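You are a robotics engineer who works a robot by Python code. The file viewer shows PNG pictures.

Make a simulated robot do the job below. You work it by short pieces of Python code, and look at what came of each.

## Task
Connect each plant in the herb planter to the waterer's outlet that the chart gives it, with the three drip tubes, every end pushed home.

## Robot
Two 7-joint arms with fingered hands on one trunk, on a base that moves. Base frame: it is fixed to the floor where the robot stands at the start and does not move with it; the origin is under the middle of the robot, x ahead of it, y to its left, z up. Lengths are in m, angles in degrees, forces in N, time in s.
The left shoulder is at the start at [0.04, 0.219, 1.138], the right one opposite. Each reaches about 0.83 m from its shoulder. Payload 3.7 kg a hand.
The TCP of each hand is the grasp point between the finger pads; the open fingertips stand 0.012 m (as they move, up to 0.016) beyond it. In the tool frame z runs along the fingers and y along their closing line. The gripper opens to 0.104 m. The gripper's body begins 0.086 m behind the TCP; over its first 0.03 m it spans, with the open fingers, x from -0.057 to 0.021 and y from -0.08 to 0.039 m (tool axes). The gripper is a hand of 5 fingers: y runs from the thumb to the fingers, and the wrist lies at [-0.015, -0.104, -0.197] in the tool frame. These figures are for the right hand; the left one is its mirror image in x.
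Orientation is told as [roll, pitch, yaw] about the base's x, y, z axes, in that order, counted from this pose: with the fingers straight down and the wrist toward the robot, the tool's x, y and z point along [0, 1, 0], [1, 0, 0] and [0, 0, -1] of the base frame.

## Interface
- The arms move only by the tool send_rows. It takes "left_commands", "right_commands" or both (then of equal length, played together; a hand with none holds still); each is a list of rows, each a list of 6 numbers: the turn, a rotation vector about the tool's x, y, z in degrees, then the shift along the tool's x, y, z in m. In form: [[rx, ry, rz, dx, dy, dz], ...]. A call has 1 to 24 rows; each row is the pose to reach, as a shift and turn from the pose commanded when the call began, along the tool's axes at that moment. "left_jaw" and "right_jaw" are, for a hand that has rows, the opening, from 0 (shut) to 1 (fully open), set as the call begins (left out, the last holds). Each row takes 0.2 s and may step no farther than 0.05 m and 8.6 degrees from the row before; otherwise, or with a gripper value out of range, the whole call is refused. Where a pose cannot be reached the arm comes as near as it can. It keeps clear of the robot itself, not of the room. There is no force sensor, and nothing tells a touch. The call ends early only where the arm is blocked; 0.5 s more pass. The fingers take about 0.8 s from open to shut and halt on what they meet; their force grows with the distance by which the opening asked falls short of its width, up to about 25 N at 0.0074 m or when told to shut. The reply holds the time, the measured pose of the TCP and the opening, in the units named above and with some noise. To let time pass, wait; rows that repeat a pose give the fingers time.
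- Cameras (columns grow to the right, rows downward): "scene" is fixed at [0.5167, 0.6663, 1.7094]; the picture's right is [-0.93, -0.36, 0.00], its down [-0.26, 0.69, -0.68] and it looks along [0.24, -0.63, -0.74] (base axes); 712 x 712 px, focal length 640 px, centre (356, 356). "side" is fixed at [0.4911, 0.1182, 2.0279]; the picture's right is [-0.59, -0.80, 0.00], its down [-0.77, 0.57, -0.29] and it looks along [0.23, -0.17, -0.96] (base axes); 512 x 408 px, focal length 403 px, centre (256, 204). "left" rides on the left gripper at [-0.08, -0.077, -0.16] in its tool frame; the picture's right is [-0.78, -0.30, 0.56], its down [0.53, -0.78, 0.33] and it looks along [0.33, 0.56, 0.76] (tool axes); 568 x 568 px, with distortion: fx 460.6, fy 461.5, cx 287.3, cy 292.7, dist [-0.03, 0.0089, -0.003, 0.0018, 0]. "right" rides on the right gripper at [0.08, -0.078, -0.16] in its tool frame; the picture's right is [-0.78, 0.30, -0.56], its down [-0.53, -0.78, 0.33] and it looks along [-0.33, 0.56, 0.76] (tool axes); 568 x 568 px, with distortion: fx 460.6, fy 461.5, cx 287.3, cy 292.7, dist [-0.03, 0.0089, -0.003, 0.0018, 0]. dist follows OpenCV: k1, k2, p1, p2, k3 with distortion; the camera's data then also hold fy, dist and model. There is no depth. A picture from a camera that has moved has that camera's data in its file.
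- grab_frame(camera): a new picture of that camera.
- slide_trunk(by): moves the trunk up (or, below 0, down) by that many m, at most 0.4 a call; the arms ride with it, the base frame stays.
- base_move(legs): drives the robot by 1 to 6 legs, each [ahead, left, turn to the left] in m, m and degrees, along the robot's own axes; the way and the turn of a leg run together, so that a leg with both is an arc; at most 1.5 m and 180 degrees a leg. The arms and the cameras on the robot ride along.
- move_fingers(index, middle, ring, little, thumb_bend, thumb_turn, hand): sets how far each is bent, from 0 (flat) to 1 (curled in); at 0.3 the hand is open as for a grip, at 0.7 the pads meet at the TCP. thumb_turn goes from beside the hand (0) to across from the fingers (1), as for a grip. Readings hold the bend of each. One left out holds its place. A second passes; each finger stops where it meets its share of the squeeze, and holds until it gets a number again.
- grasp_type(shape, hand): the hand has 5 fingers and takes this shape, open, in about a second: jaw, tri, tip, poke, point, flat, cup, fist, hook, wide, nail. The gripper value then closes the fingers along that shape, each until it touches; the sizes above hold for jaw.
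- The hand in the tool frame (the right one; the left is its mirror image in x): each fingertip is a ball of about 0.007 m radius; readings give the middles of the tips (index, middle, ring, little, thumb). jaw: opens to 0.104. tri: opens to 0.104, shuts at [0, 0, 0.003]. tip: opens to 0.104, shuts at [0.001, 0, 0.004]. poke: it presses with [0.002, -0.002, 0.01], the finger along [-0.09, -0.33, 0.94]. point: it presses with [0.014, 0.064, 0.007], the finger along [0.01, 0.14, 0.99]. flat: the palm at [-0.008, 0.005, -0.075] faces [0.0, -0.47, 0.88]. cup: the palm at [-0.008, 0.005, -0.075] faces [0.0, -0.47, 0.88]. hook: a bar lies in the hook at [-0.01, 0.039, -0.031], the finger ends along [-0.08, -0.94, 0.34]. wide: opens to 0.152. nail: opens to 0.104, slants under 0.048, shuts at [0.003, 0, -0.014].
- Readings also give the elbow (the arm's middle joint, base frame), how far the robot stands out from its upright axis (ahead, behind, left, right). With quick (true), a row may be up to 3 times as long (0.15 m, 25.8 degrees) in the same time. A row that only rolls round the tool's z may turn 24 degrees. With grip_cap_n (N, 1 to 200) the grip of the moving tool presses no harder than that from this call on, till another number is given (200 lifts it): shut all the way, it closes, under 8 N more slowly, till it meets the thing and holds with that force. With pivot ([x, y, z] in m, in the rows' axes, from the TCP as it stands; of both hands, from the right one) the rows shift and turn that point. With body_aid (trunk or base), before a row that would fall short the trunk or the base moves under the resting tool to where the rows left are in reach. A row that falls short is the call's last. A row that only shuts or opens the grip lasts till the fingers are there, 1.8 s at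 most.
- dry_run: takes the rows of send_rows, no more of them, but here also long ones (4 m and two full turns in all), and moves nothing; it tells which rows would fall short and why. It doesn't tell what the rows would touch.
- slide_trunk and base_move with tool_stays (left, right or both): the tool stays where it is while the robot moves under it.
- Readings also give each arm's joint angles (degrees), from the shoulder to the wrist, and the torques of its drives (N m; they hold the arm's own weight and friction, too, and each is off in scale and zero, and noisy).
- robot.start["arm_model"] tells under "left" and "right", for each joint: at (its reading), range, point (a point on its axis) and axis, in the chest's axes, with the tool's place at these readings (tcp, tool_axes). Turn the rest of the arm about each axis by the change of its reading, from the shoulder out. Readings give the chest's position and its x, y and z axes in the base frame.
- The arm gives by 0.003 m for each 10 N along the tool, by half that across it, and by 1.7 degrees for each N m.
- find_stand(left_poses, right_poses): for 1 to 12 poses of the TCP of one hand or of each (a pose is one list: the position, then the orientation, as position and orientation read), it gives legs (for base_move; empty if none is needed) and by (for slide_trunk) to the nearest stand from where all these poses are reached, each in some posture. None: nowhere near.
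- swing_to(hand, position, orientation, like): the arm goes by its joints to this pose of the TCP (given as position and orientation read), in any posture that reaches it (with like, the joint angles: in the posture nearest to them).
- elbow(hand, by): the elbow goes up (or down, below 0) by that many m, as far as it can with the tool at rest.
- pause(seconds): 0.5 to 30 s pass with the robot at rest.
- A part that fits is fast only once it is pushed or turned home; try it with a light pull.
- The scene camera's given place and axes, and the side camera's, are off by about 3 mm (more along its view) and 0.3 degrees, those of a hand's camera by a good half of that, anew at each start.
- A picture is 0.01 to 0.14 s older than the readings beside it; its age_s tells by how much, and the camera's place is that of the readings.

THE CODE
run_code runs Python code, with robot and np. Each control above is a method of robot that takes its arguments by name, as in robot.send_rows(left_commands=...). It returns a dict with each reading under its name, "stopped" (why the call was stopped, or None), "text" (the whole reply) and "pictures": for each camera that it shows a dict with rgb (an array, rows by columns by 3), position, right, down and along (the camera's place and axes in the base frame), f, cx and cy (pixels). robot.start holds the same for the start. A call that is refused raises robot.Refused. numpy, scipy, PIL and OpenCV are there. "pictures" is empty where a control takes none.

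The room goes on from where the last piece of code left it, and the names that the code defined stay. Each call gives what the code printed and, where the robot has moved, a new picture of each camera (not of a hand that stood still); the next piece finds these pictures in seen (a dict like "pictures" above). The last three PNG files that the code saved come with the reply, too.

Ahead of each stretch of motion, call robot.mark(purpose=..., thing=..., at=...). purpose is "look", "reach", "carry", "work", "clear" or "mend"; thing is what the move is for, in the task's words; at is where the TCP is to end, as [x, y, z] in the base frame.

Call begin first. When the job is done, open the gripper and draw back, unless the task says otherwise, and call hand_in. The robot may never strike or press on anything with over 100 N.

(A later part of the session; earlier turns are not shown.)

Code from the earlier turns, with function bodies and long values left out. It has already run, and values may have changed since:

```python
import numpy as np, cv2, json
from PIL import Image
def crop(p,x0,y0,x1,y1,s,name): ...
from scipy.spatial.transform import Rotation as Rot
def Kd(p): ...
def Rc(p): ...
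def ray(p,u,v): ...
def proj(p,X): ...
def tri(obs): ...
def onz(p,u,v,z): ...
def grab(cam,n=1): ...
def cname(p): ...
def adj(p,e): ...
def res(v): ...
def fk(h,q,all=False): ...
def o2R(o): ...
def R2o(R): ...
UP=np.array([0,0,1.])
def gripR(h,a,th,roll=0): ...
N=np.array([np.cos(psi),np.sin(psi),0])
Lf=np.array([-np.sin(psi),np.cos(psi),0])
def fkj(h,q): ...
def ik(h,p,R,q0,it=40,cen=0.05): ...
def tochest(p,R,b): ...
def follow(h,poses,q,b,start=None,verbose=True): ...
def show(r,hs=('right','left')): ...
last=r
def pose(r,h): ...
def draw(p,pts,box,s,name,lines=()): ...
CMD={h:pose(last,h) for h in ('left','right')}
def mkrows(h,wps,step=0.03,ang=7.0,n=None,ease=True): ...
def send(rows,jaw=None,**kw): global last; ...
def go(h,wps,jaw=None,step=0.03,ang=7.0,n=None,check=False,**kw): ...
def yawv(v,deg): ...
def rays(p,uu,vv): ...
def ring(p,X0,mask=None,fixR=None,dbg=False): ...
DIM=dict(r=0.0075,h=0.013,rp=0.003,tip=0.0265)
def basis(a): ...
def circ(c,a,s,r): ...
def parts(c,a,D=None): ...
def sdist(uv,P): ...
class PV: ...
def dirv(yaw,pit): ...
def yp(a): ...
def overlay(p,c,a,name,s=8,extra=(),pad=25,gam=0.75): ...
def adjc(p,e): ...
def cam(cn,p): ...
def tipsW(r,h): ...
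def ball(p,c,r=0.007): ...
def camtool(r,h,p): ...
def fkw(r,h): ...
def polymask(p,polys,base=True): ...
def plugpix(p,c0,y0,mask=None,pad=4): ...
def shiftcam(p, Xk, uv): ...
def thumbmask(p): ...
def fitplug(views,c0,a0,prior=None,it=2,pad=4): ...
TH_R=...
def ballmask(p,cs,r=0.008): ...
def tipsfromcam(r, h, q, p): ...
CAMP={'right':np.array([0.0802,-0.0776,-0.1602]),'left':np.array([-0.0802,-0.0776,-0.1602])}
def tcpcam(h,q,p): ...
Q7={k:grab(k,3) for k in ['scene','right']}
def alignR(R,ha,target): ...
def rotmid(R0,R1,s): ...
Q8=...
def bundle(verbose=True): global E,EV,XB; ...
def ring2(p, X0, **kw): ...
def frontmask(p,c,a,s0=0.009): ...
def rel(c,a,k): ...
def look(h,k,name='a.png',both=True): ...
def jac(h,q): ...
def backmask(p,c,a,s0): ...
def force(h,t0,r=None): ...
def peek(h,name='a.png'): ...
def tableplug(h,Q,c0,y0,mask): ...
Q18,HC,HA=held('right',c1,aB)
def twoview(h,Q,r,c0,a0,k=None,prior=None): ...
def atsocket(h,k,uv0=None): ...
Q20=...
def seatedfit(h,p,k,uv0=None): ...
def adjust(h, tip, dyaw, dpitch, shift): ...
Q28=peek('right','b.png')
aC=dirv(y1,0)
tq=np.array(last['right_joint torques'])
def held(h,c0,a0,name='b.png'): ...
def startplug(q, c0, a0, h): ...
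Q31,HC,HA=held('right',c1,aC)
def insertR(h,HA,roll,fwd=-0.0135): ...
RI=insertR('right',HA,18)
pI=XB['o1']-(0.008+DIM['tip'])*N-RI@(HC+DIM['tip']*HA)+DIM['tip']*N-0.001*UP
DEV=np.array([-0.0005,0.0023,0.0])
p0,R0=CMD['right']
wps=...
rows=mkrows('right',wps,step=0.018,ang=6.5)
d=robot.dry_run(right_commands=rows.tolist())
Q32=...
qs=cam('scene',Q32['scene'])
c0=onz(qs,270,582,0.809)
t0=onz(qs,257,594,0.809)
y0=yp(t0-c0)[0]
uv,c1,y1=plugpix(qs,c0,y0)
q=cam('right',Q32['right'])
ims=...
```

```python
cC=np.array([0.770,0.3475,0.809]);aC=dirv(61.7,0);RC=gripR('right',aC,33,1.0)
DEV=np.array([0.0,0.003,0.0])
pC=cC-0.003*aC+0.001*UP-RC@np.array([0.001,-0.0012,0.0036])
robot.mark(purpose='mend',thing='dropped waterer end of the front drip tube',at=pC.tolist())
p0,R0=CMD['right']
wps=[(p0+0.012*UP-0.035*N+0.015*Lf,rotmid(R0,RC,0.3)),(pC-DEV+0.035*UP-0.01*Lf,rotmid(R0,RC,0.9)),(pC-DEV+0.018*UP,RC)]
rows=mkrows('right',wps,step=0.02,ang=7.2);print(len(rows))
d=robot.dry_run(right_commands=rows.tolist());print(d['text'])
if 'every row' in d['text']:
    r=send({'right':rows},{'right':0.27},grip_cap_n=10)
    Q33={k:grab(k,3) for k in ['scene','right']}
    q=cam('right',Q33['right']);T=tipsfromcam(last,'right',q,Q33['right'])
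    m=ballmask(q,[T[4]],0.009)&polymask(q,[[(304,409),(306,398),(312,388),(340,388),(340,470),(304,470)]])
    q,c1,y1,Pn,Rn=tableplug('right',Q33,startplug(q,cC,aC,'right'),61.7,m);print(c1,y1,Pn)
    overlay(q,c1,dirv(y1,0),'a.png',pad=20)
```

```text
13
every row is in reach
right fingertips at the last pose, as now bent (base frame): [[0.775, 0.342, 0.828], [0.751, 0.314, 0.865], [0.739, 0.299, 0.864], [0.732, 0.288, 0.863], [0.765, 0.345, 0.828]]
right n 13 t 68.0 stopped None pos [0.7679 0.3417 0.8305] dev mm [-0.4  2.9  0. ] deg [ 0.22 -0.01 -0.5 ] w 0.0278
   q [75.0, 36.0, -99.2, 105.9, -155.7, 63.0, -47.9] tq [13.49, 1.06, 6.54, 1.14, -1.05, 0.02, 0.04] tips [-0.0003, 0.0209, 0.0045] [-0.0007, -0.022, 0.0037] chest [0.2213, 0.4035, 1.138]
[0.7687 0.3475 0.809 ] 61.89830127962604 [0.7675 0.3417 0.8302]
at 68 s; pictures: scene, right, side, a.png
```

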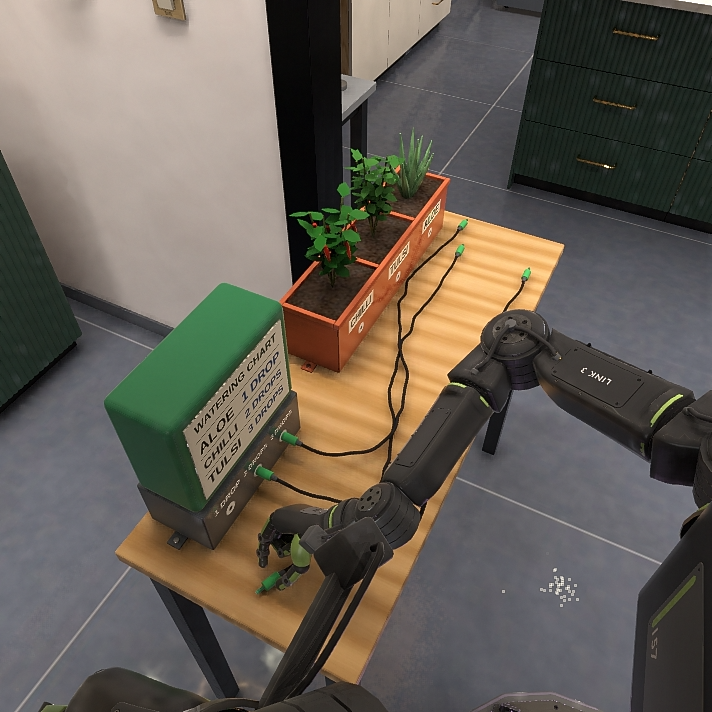

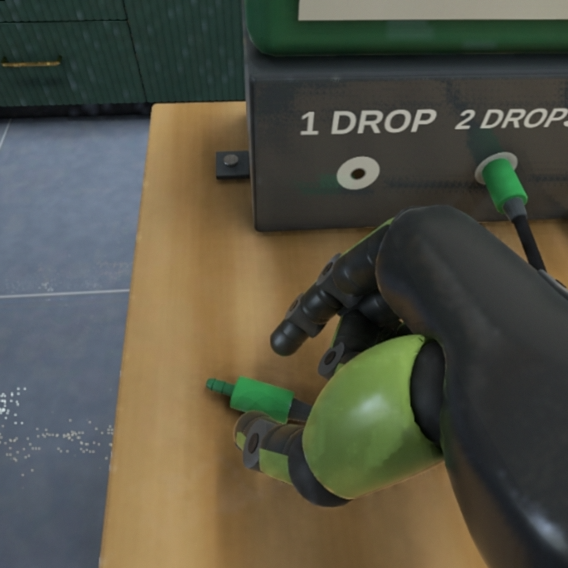

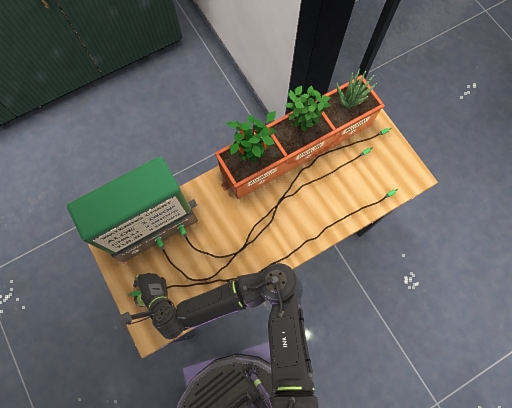

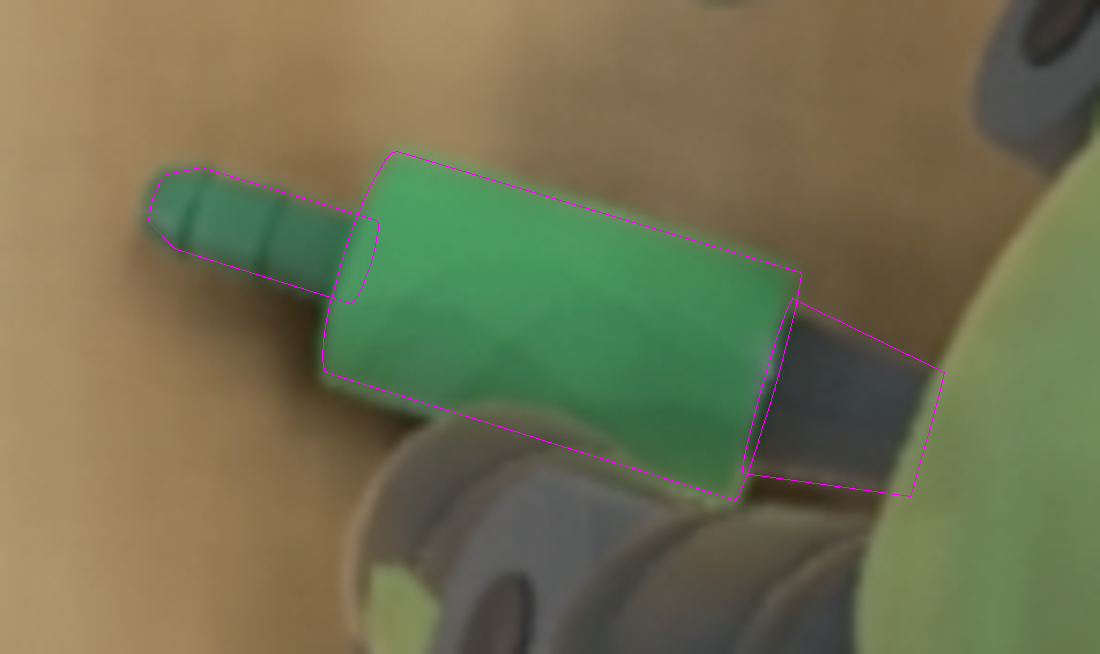

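```python
aC=dirv(y1,0);RC=gripR('right',aC,33,1.0)
tg=c1-0.0028*aC+0.0002*UP-RC@np.array([0.001,-0.0008,0.0036]);print((tg-Pn)*1000)
p0,R0=CMD['right'];dl=tg-Pn;tq=np.array(last['right_joint torques'])
r=go('right',[(p0+dl*[1,1,0.5],RC),(p0+dl,RC)],n=3)
force('right',tq)
r=send({'right':np.zeros((3,6))},{'right':0.0},grip_cap_n=10)
force('right',tq)
Q34,HC,HA=held('right',c1,aC)
```

```text
[ -0.7039   0.4888 -18.5622]
right n 3 t 69.0 stopped None pos [0.7672 0.3441 0.8131] dev mm [-0.4  4.8  1.2] deg [ 0.36  0.03 -0.1 ] w 0.0278
   q [72.9, 35.5, -99.9, 104.3, -158.2, 61.4, -47.2] tq [12.57, 1.21, 5.78, 1.35, -0.79, -0.11, 0.01] tips [0.0014, 0.0198, 0.0045] [-0.0007, -0.022, 0.0037] chest [0.2212, 0.4034, 1.138]
force n,l,up [-0.4  0.7 -1.7]
right n 3 t 70.9 stopped None pos [0.7667 0.344  0.8129] dev mm [-0.9  4.7  1. ] deg [ 0.18  0.13 -0.2 ] w 0.011
   q [72.9, 35.5, -99.9, 104.4, -158.2, 61.5, -47.1] tq [13.02, 1.2, 5.95, 1.4, -0.77, -0.03, -0.04] tips [0.0009, 0.0086, 0.0037] [-0.0003, -0.015, 0.0019] chest [0.2211, 0.4034, 1.138]
force n,l,up [-1.4 -0.2 -0.8]
plug [0.7674 0.3496 0.809 ] yaw 64.1 pitch 3.3 sd [0.09 0.05 0.19 0.31 0.71] tip [0.779  0.3734 0.8106]
tips in plug frame (axial,left,up) mm [ -3.6 -10.7   2.2] [-4.5 12.9  3.6]
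in hand [ 2.4309 -2.2286  7.3173] [ 0.8655 -0.0424  0.4991]
at 71 s; pictures: scene, right, side, b.png
```

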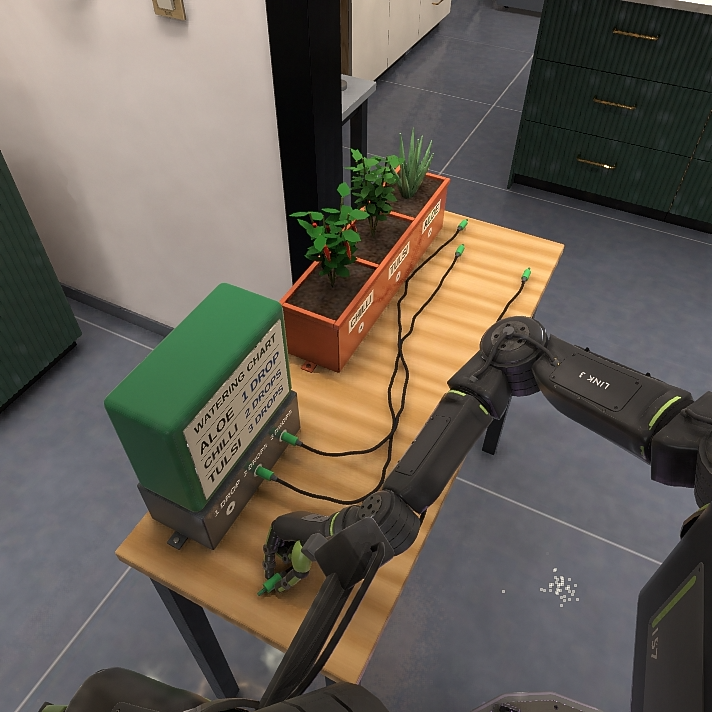

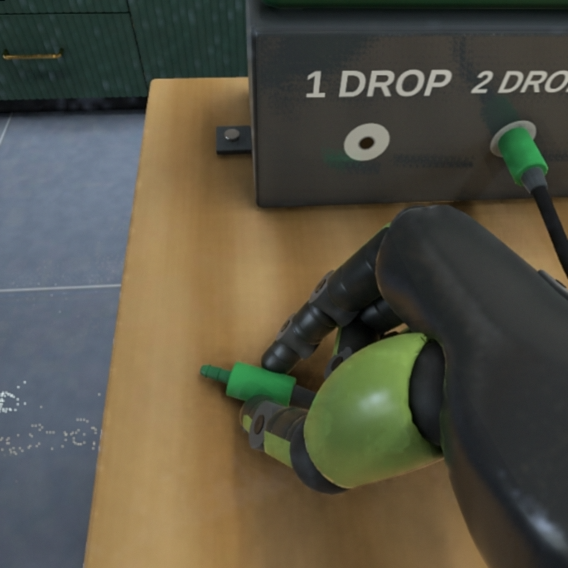

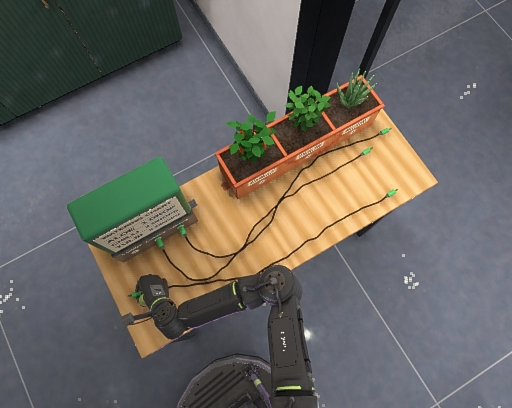

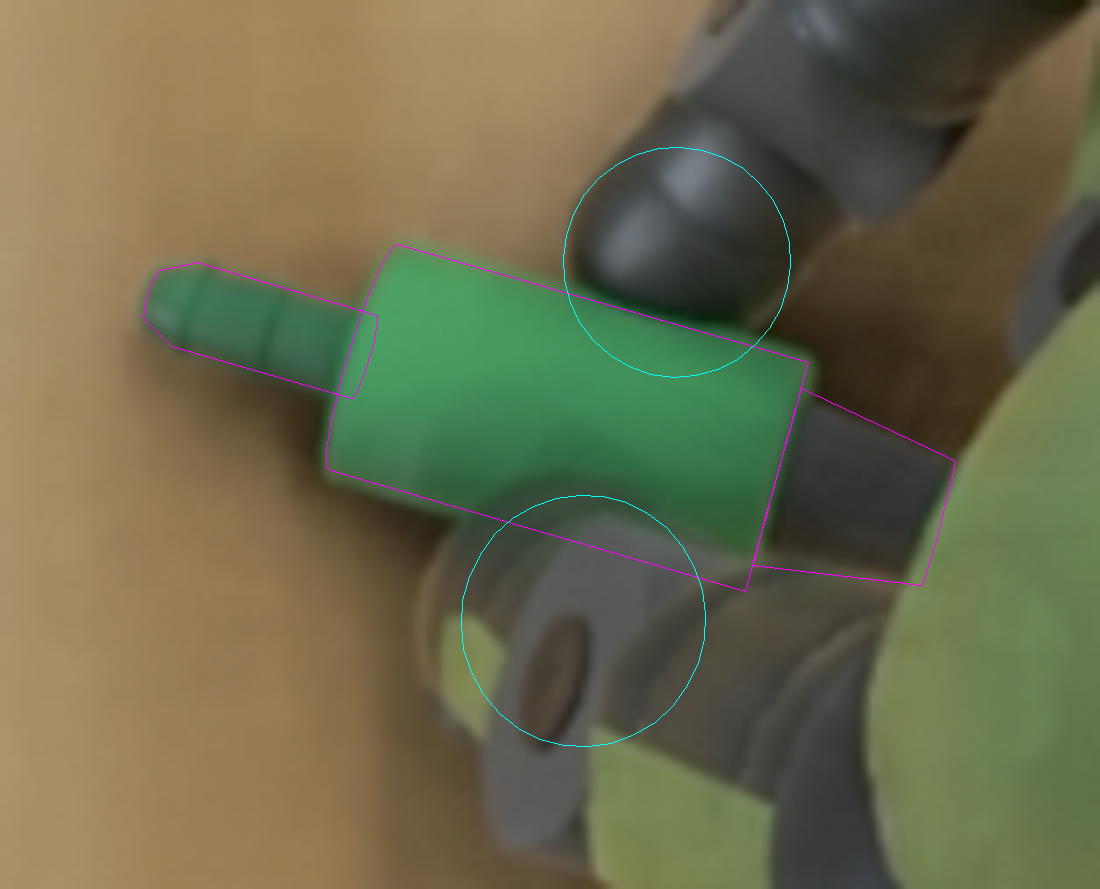

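```python
RI=insertR('right',HA,18)
pI=XB['o1']-0.008*N-RI@(HC+DIM['tip']*HA)-0.0005*UP
DEV=np.array([-0.0005,0.0028,-0.0005])
p0,R0=CMD['right']
wps=[(p0+0.016*UP,R0),(p0+0.045*UP+0.012*N-0.02*Lf,rotmid(R0,RI,0.35)),(pI-DEV-0.028*N+0.008*Lf+0.006*UP,rotmid(R0,RI,0.8)),(pI-DEV-0.012*N,rotmid(R0,RI,0.98)),(pI-DEV,RI)]
robot.mark(purpose='carry',thing='front drip tube to the 1 DROP outlet',at=pI.tolist())
rows=mkrows('right',wps,step=0.015,ang=6.5);print(len(rows))
d=robot.dry_run(right_commands=rows.tolist());print(d['text'])
if 'every row' in d['text']:
    r=send({'right':rows})
    Q35,q2,c,a,c0,a0=atsocket('right','o1');tfree=np.array(r['right_joint torques'])
```

```text
plug pitch by hand (np.float64(-6.3000000000000025), np.float64(0.11257674162283093)) cam fwd -0.013500033980892239
16
every row is in reach
right fingertips at the last pose, as now bent (base frame): [[0.829, 0.274, 0.845], [0.793, 0.276, 0.894], [0.775, 0.283, 0.894], [0.763, 0.286, 0.893], [0.831, 0.296, 0.854]]
right n 16 t 74.7 stopped None pos [0.8265 0.2817 0.8503] dev mm [-0.9  2.2 -0.7] deg [-0.07  0.11 -0.05] w 0.0
   q [72.9, 18.9, -81.7, 78.3, -136.7, 99.9, -10.5] tq [15.98, 0.51, 5.44, 1.2, -0.75, 0.2, 0.0] tips [0.003, 0.0027, 0.0042] [-0.001, -0.006, 0.0035] chest [0.2216, 0.4038, 1.138]
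cam shift [0.43 0.25 0.07]
by kinematics
tip-hole (n,left,up) mm [-8.75  0.21  0.3 ] centre [-35.25   0.24   0.25] yaw,pitch [-0.1  0.1]
plug [0.8249 0.2808 0.8453] yaw -24.9 pitch -56.7 sd [ 3.23  6.5  55.06  8.76 10.25] tip [0.8381 0.2747 0.8232]
tip-hole (n,left,up) mm [-28.35  -9.8  -23.64] centre [-42.14  -5.16  -1.48] yaw,pitch [-18.6 -56.7]
at 75 s; pictures: scene, right, side, a.png, b.png
```

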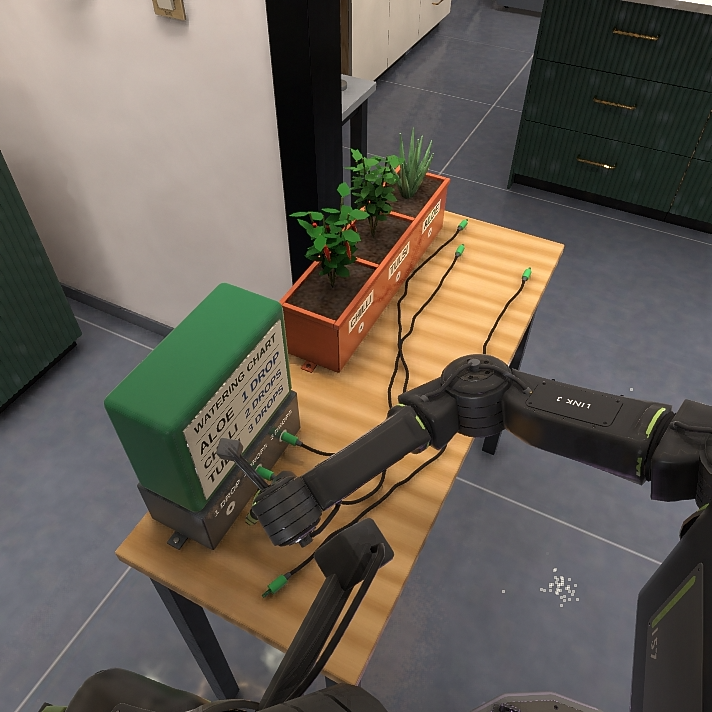

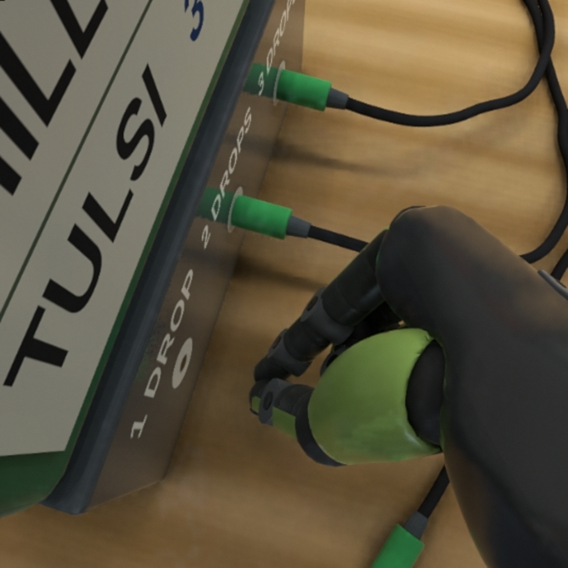

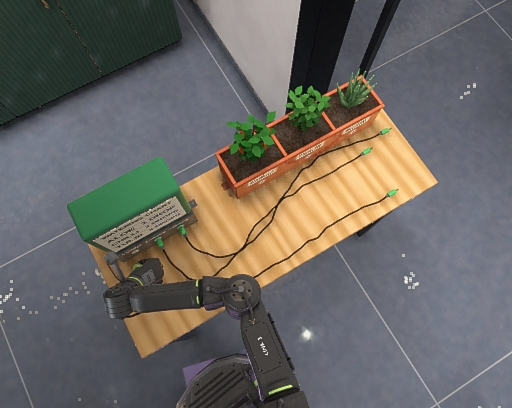

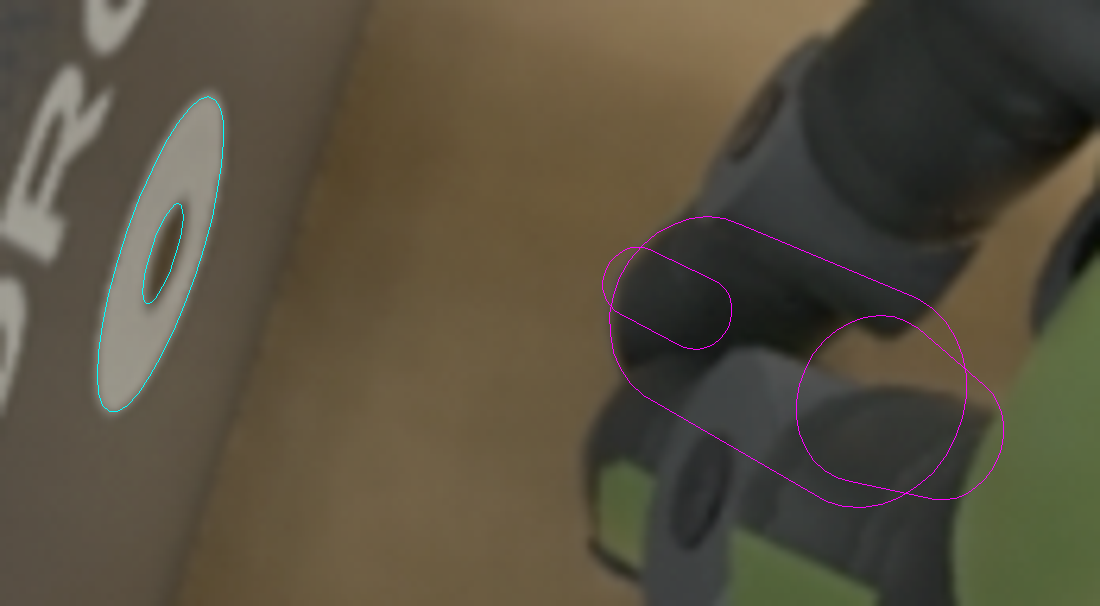

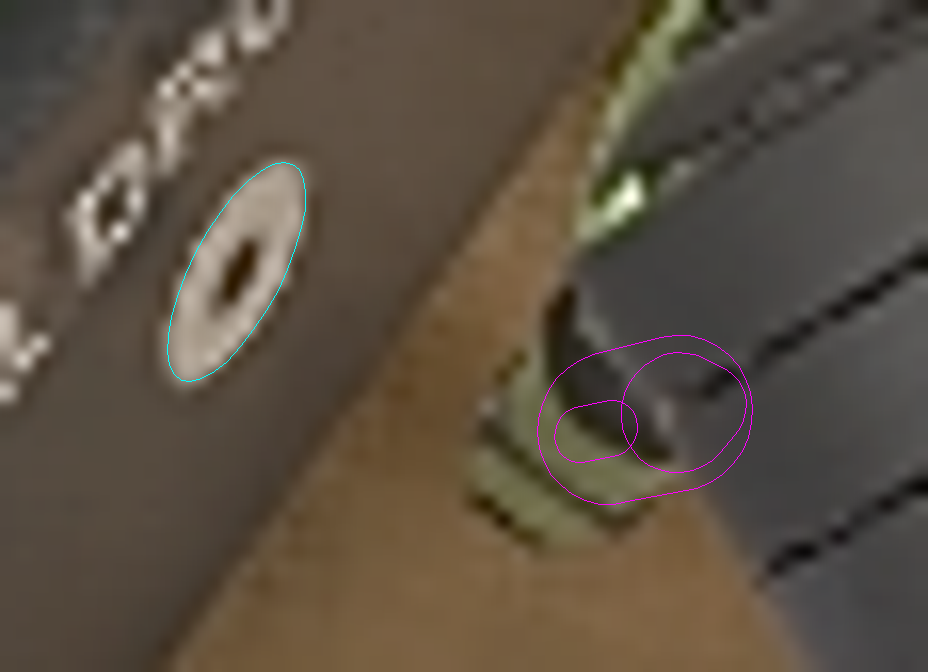

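```python
qs=cam('scene',Q35['scene'])
c0=onz(qs,276,585,0.809);uv,cC,y1=plugpix(qs,c0,63);print(cC,y1)
aC=dirv(y1,0);RC=gripR('right',aC,33,-1.0)
DEV=np.array([0.0,0.003,0.0])
pC=cC-0.003*aC+0.001*UP-RC@np.array([0.001,-0.0012,0.0036])
robot.mark(purpose='mend',thing='dropped waterer end of the front drip tube',at=pC.tolist())
p0,R0=CMD['right']
wps=[(p0+0.012*UP-0.035*N+0.015*Lf,rotmid(R0,RC,0.3)),(pC-DEV+0.035*UP-0.01*Lf,rotmid(R0,RC,0.9)),(pC-DEV+0.016*UP,RC)]
rows=mkrows('right',wps,step=0.02,ang=7.2);print(len(rows))
d=robot.dry_run(right_commands=rows.tolist());print(d['text'])
def hover(h,c0,y0):
    Q={k:grab(k,3) for k in ['scene',h]}
    q=cam(h,Q[h]);T=tipsfromcam(last,h,q,Q[h])
    pl=[(304,409),(306,398),(312,388),(340,388),(340,470),(304,470)]
    if h=='left':pl=[(574.6-x,y) for x,y in pl]
    m=ballmask(q,[T[4]],0.0095)&polymask(q,[pl])
    q,c1,y1,Pn,Rn=tableplug(h,Q,startplug(q,c0,dirv(y0,0),h),y0,m);print(c1,y1,Pn)
    overlay(q,c1,dirv(y1,0),'a.png',pad=20);return Q,c1,y1,Pn
if 'every row' in d['text']:
    r=send({'right':rows},{'right':0.27},grip_cap_n=10)
    Q36,c1,y1,Pn=hover('right',cC,y1)
```

```text
[0.7601 0.3492 0.809 ] 63.715695478114355
13
every row is in reach
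right fingertips at the last pose, as now bent (base frame): [[0.764, 0.346, 0.827], [0.74, 0.314, 0.866], [0.729, 0.299, 0.863], [0.723, 0.288, 0.862], [0.754, 0.346, 0.825]]
right n 13 t 77.8 stopped None pos [0.7578 0.3423 0.827 ] dev mm [-0.8  1.8 -1.5] deg [-0.09 -0.18 -0.32] w 0.0302
   q [74.5, 36.7, -100.5, 108.1, -159.6, 63.3, -47.5] tq [12.85, 1.15, 6.67, 1.3, -1.04, 0.06, 0.03] tips [-0.0005, 0.0214, 0.0036] [-0.0003, -0.0225, 0.0025] chest [0.2213, 0.4035, 1.138]
[0.759  0.3493 0.809 ] 63.57636022986987 [0.7577 0.3431 0.8284]
at 78 s; pictures: scene, right, side, a.png
```

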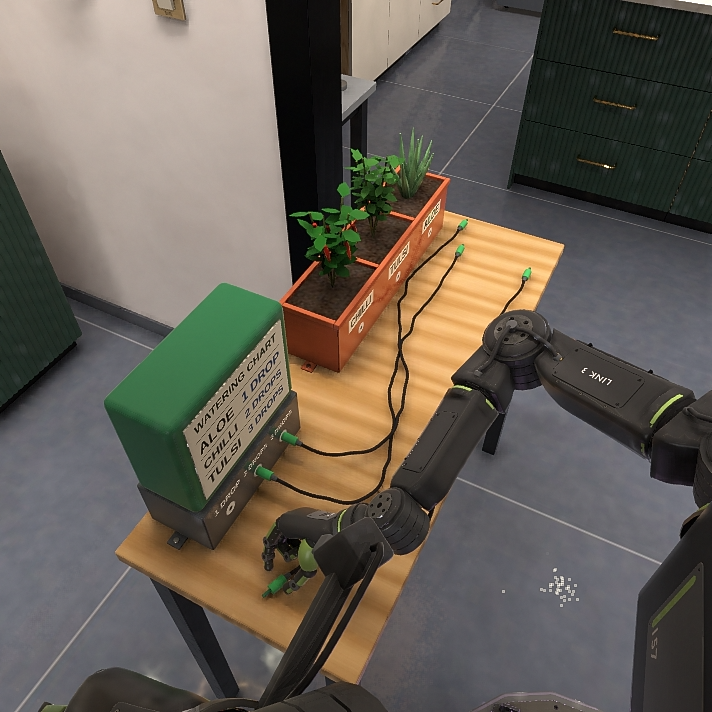

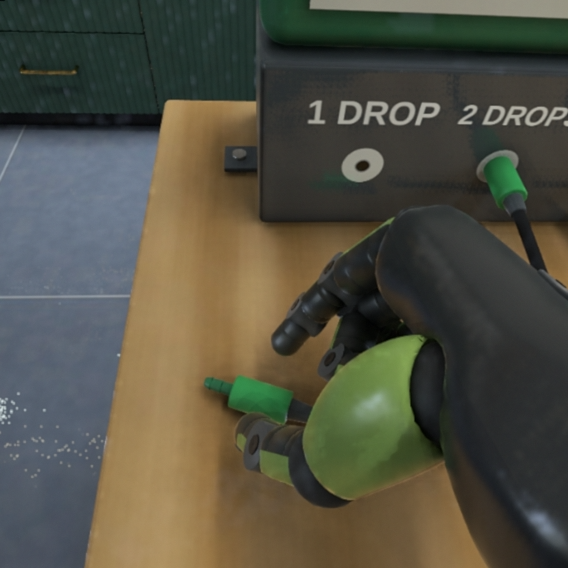

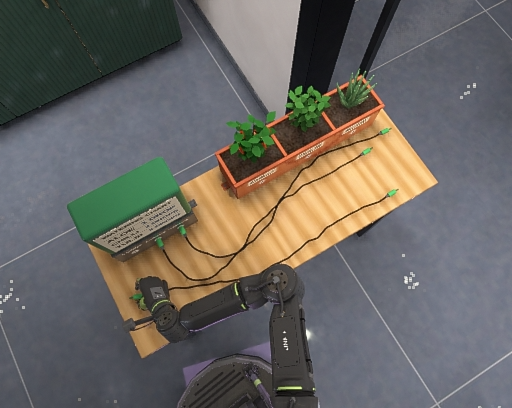

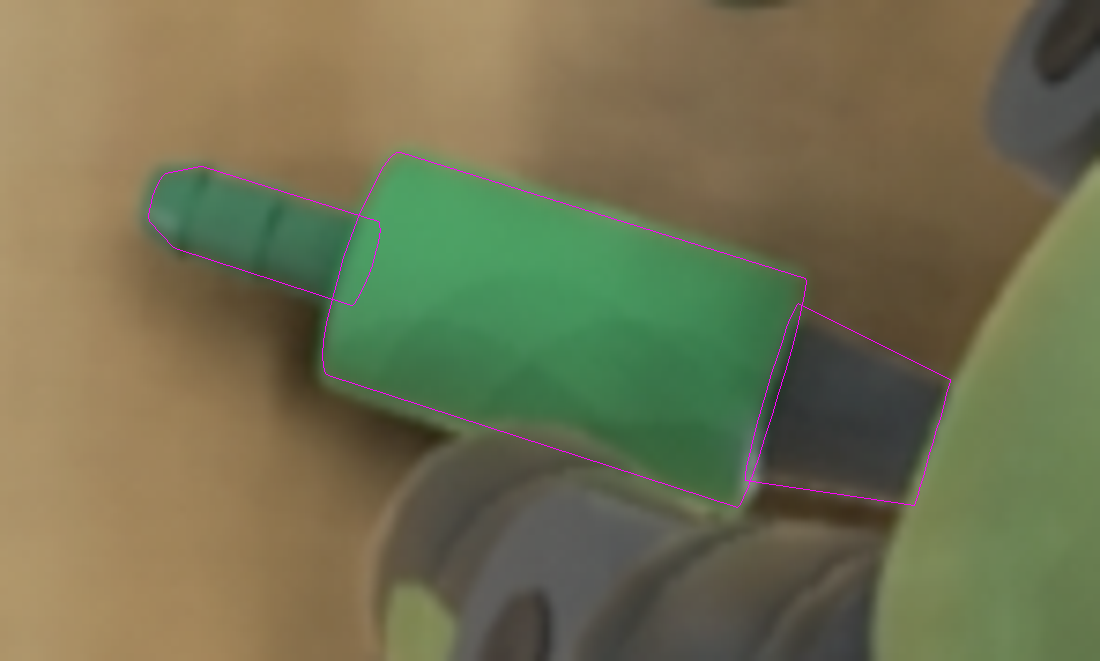

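```python
aC=dirv(y1+1,0);RC=gripR('right',aC,33,-1.0)
tg=c1-0.0025*aC+0.0008*UP-RC@np.array([0.001,-0.0012,0.0036]);print((tg-Pn)*1000)
p0,R0=CMD['right'];dl=tg-Pn;tq=np.array(last['right_joint torques'])
r=go('right',[(p0+dl*[1,1,0.5],RC),(p0+dl,RC)],n=3)
force('right',tq)
r=send({'right':np.zeros((1,6))},{'right':0.0},grip_cap_n=1.5)
force('right',tq)
p0,R0=CMD['right']
r=go('right',[(p0-0.0045*UP,R0)],n=2)
force('right',tq)
Q37,HC,HA=held('right',c1,aC,'a.png')
```

```text
[  0.0512   0.9229 -16.0728]
right n 3 t 78.7 stopped None pos [0.7589 0.3447 0.8124] dev mm [ 0.2  3.3 -0. ] deg [ 0.27  0.09 -0.27] w 0.0297
   q [72.8, 36.4, -100.9, 106.3, -161.2, 60.9, -47.4] tq [11.96, 0.85, 5.65, 0.95, -0.88, -0.02, -0.03] tips [-0.0005, 0.0214, 0.0036] [-0.0003, -0.0225, 0.0025] chest [0.2211, 0.4034, 1.138]
force n,l,up [ 1.2  1.2 -3.1]
right n 1 t 80.4 stopped None pos [0.7587 0.3448 0.812 ] dev mm [ 0.   3.4 -0.4] deg [ 0.27  0.09 -0.27] w 0.0122
   q [72.8, 36.3, -101.0, 106.3, -161.2, 60.9, -47.3] tq [11.99, 0.89, 5.6, 0.78, -0.83, 0.25, -0.06] tips [0.0012, 0.0104, 0.0043] [0.0012, -0.0159, 0.0031] chest [0.2202, 0.4041, 1.1368]
force n,l,up [ 0.6 -0.2 -2.7]
right n 2 t 81.0 stopped None pos [0.7589 0.3446 0.8113] dev mm [0.2 3.2 3.4] deg [ 0.45  0.01 -0.37] w 0.0119
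   q [72.6, 36.3, -100.9, 106.2, -161.5, 60.7, -47.2] tq [9.74, 1.08, 3.76, -0.2, -0.38, 0.08, -0.15] tips [0.0013, 0.012, 0.0041] [0.0008, -0.0149, 0.0027] chest [0.2201, 0.4042, 1.1382]
force n,l,up [ 3.5  2.6 -9.6]
plug [0.7599 0.3501 0.809 ] yaw 65.0 pitch 3.1 sd [0.1  0.05 0.19 0.32 0.67] tip [0.7711 0.3741 0.8104]
tips in plug frame (axial,left,up) mm [ -1.6 -13.    1.6] [-2.5 13.9  2.2]
in hand [ 1.8786 -1.0376  6.0948] [ 0.8637 -0.0089  0.5039]
at 81 s; pictures: scene, right, side, a.png
```

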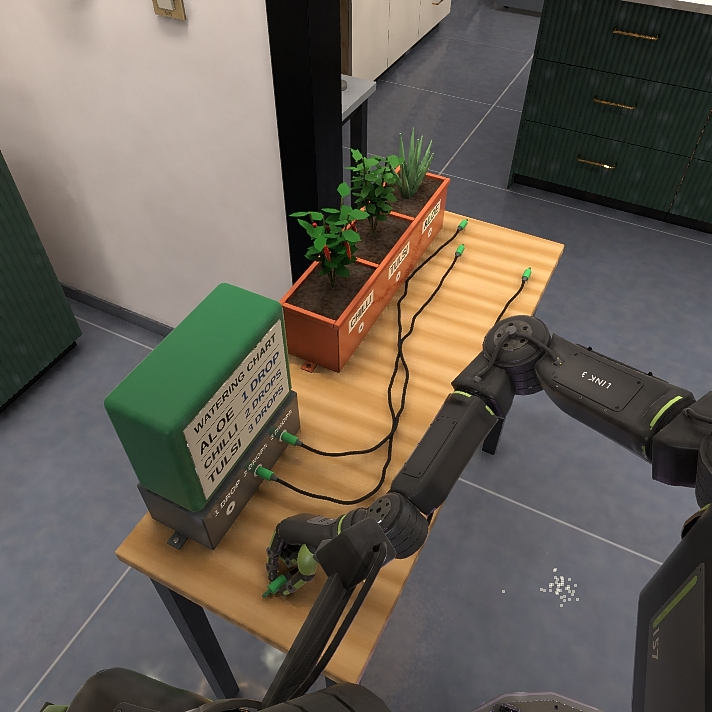

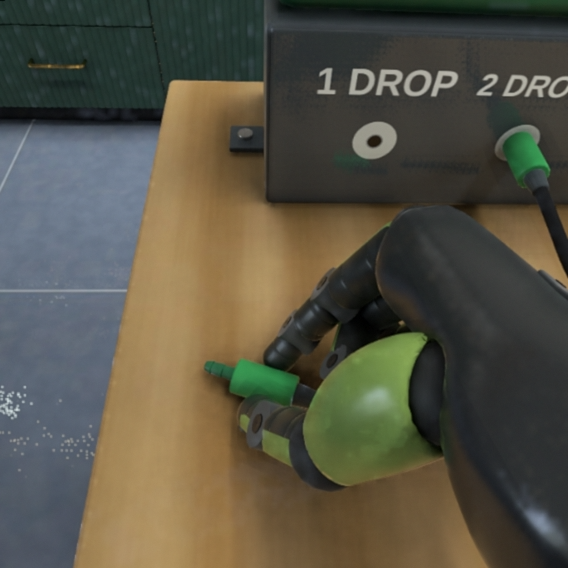

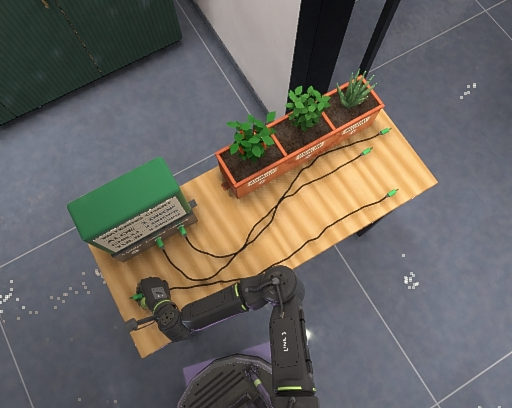

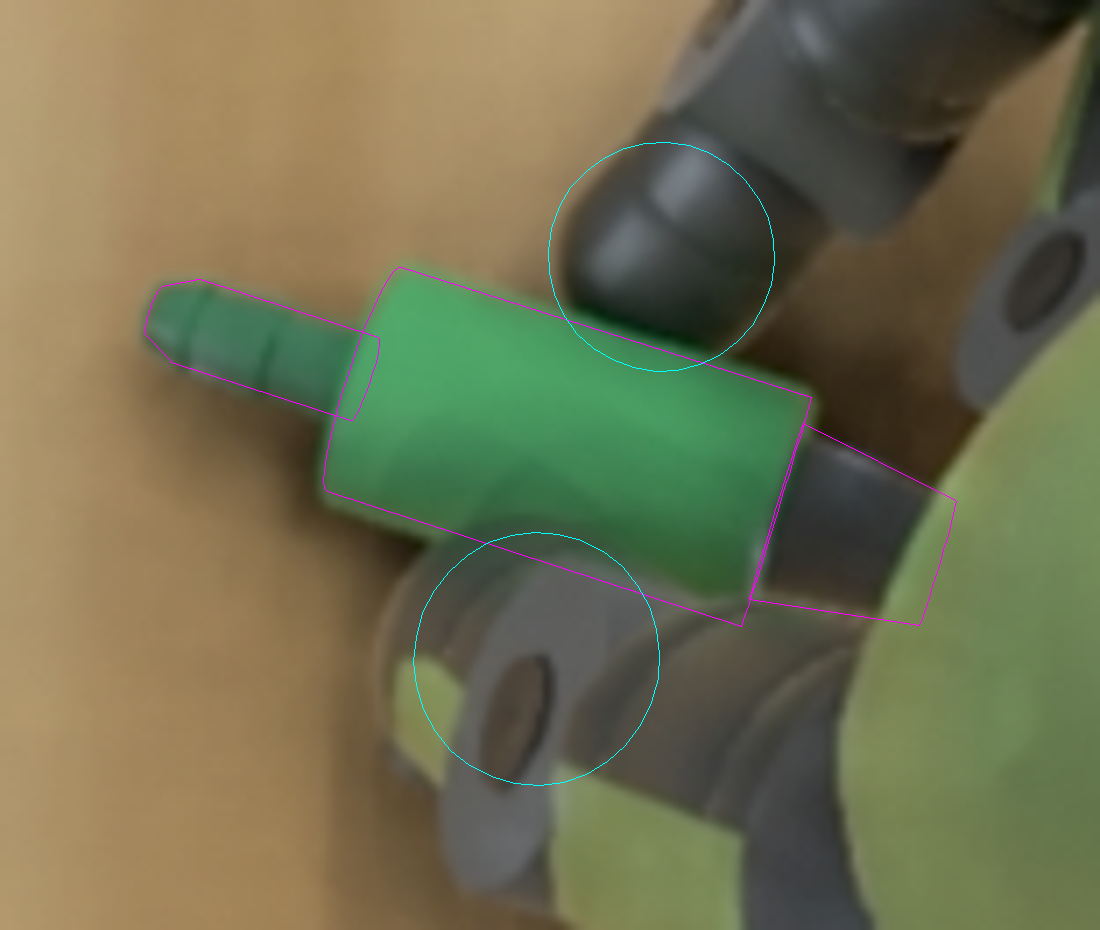

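```python
robot.mark(purpose='carry',thing='front drip tube to the 1 DROP outlet',at=pI.tolist())
p0,R0=CMD['right']
rows=np.array([np.r_[0,0,0,R0.T@(z*UP)] for z in (0,0,0,0.004,0.011,0.018,0.024)])
r=send({'right':rows},{'right':0.0},grip_cap_n=12)
Q38={k:grab(k,3) for k in ['scene','right']}
ims=[np.array(Image.fromarray((255*(Q['right']['rgb']/255.)**0.7).astype(np.uint8)).crop((190,335,330,445)).resize((140*4,110*4),Image.LANCZOS)) for Q in (Q8,Q20,Q37,Q38)]
Image.fromarray(np.vstack([np.hstack(ims[:2]),np.hstack(ims[2:])])).save('c.png')
```

```text
right n 7 t 82.8 stopped None pos [0.7578 0.3439 0.8317] dev mm [-0.9  2.5 -0.2] deg [ 0.13  0.05 -0.17] w 0.0099
   q [75.8, 37.0, -101.3, 108.5, -158.5, 62.3, -47.7] tq [13.57, 1.16, 6.52, 0.96, -0.93, -0.1, -0.04] tips [0.0012, 0.0104, 0.0037] [0.0004, -0.0139, 0.0031] chest [0.2207, 0.4041, 1.1371]
at 83 s; pictures: scene, right, side, c.png
```

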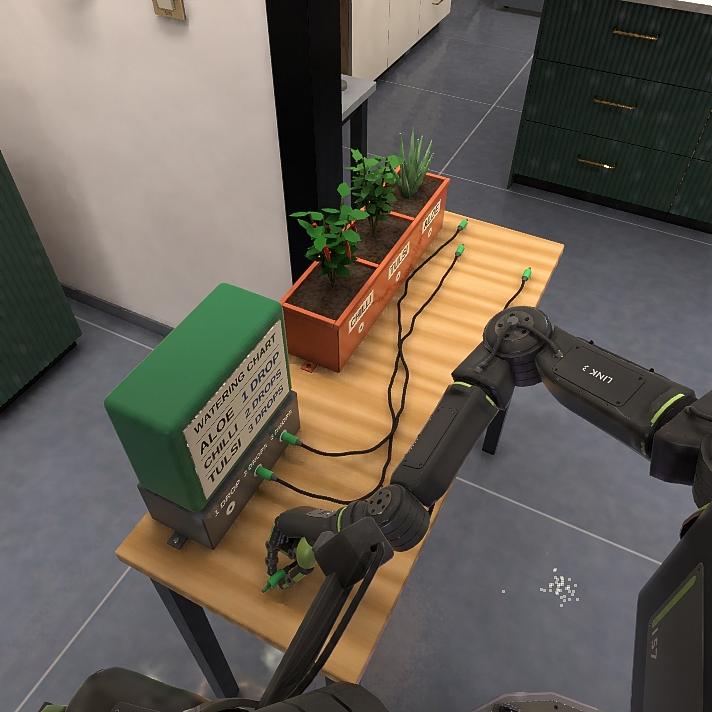

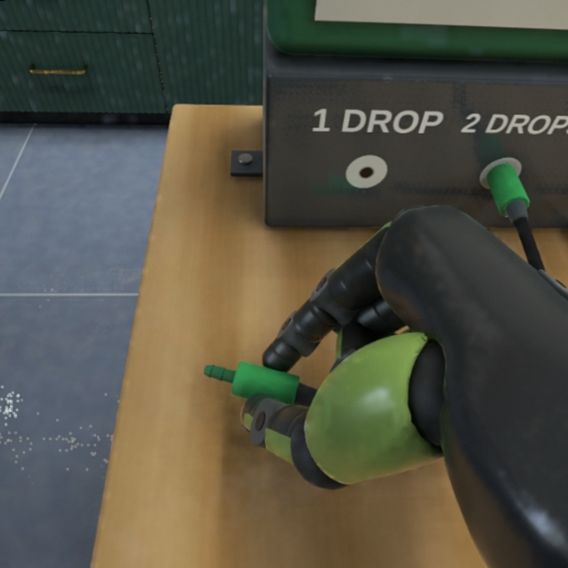

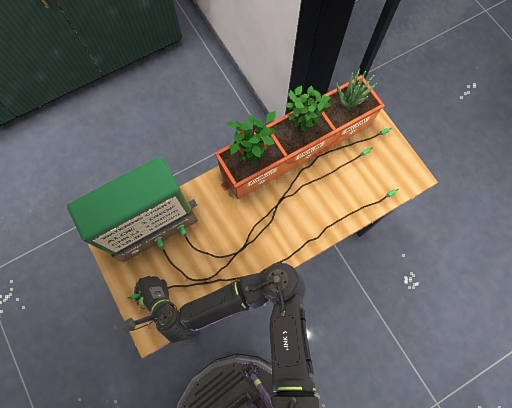

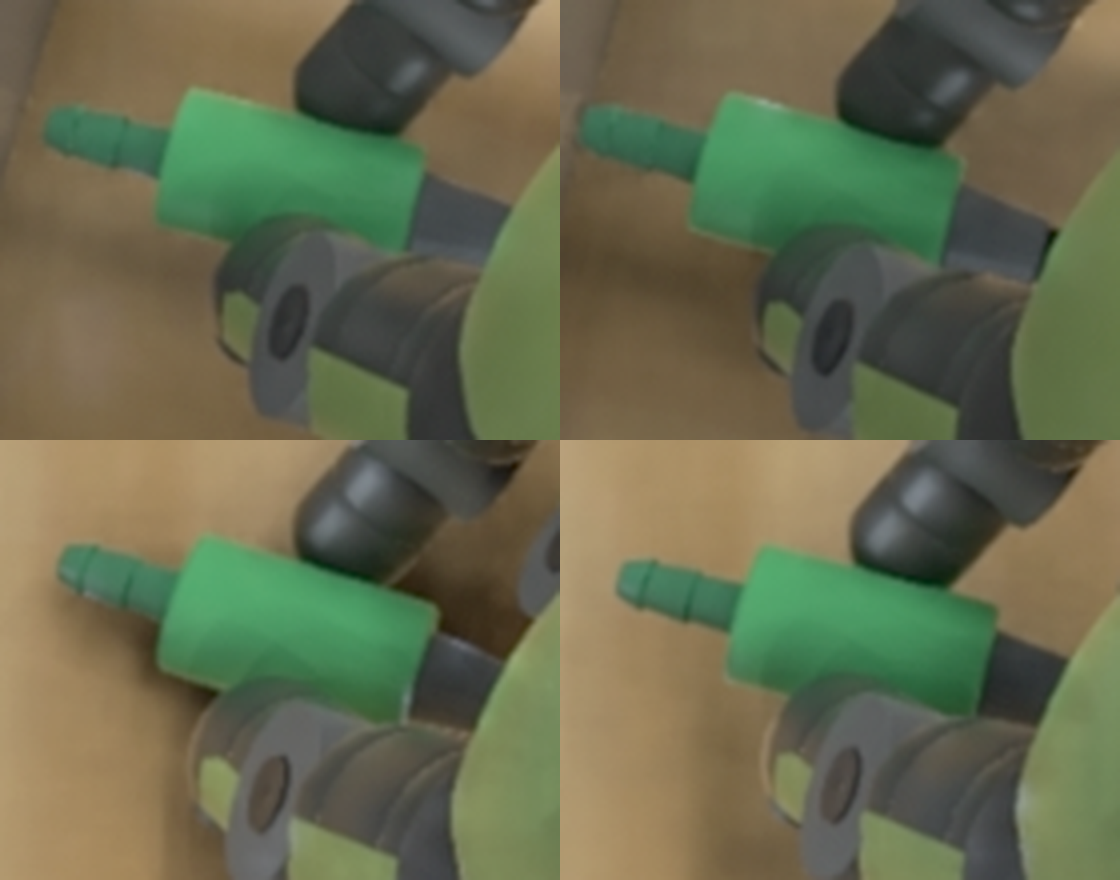

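```python
q=cam('right',Q38['right']);Pn,Rn=tcpcam('right',q,Q38['right'])
hc,ha=twoview('right',Q38,last,Pn+Rn@HC,yawv(Rn@HA,3),'o1')
HC,HA=hc,ha
RI=insertR('right',HA,14)
pI=XB['o1']-0.008*N-RI@(HC+DIM['tip']*HA)
DEV=np.array([-0.001,0.0026,-0.0003])
p0,R0=CMD['right']
wps=[(p0+0.022*UP+0.012*N-0.02*Lf,rotmid(R0,RI,0.3)),(pI-DEV-0.028*N+0.008*Lf+0.004*UP,rotmid(R0,RI,0.8)),(pI-DEV-0.012*N,rotmid(R0,RI,0.98)),(pI-DEV,RI)]
rows=mkrows('right',wps,step=0.014,ang=6.0);print(len(rows))
d=robot.dry_run(right_commands=rows.tolist());print(d['text'])
if 'every row' in d['text']:
    r=send({'right':rows})
    Q39,q2,c,a,c0,a0=atsocket('right','o1');tfree=np.array(r['right_joint torques'])
```

```text
cam shift [-0.2  -0.28 -0.1 ]
plug [0.7605 0.349  0.8273] yaw 68.8 pitch 4.7 sd [0.26 0.06 0.5  0.38 0.75] tip [0.77   0.3736 0.8295]
tips in plug frame (axial,left,up) mm [ -2.1 -11.4   2.6] [-1.2 12.9  2.2]
in hand [ 1.1595 -1.2287  6.2995] [ 0.877  -0.0766  0.4743] tcp [0.7596 0.3445 0.8319]
plug pitch by hand (np.float64(-6.300000000000003), np.float64(2.823698249466863)) cam fwd -0.0135004461418219
17
every row is in reach
right fingertips at the last pose, as now bent (base frame): [[0.831, 0.273, 0.844], [0.793, 0.28, 0.895], [0.776, 0.287, 0.893], [0.763, 0.291, 0.892], [0.834, 0.297, 0.851]]
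right n 17 t 87.5 stopped None pos [0.8318 0.2822 0.8512] dev mm [2.2 1.3 1. ] deg [0.21 0.08 0.05] w 0.0001
   q [77.7, 16.3, -89.8, 74.7, -132.3, 99.0, -7.4] tq [15.83, 0.16, 5.44, 0.53, -0.78, 0.33, 0.03] tips [0.0016, 0.0026, 0.0049] [-0.0006, -0.0062, 0.0032] chest [0.2211, 0.4045, 1.1368]
cam shift [ 0.58 -0.96  0.28]
by kinematics
tip-hole (n,left,up) mm [-5.85 -0.95  0.69] centre [-32.32  -1.03  -0.53] yaw,pitch [0.2 2.6]
plug [0.8466 0.2565 0.7315] yaw -8.9 pitch 3.5 sd [ 0.72  2.13 11.75  2.45  4.58] tip [0.8727 0.2524 0.7332]
tip-hole (n,left,up) mm [   8.45  -28.15 -113.67] centre [ -17.97  -26.93 -115.28] yaw,pitch [-2.6  3.5]
at 88 s; pictures: scene, right, side, a.png, b.png
```

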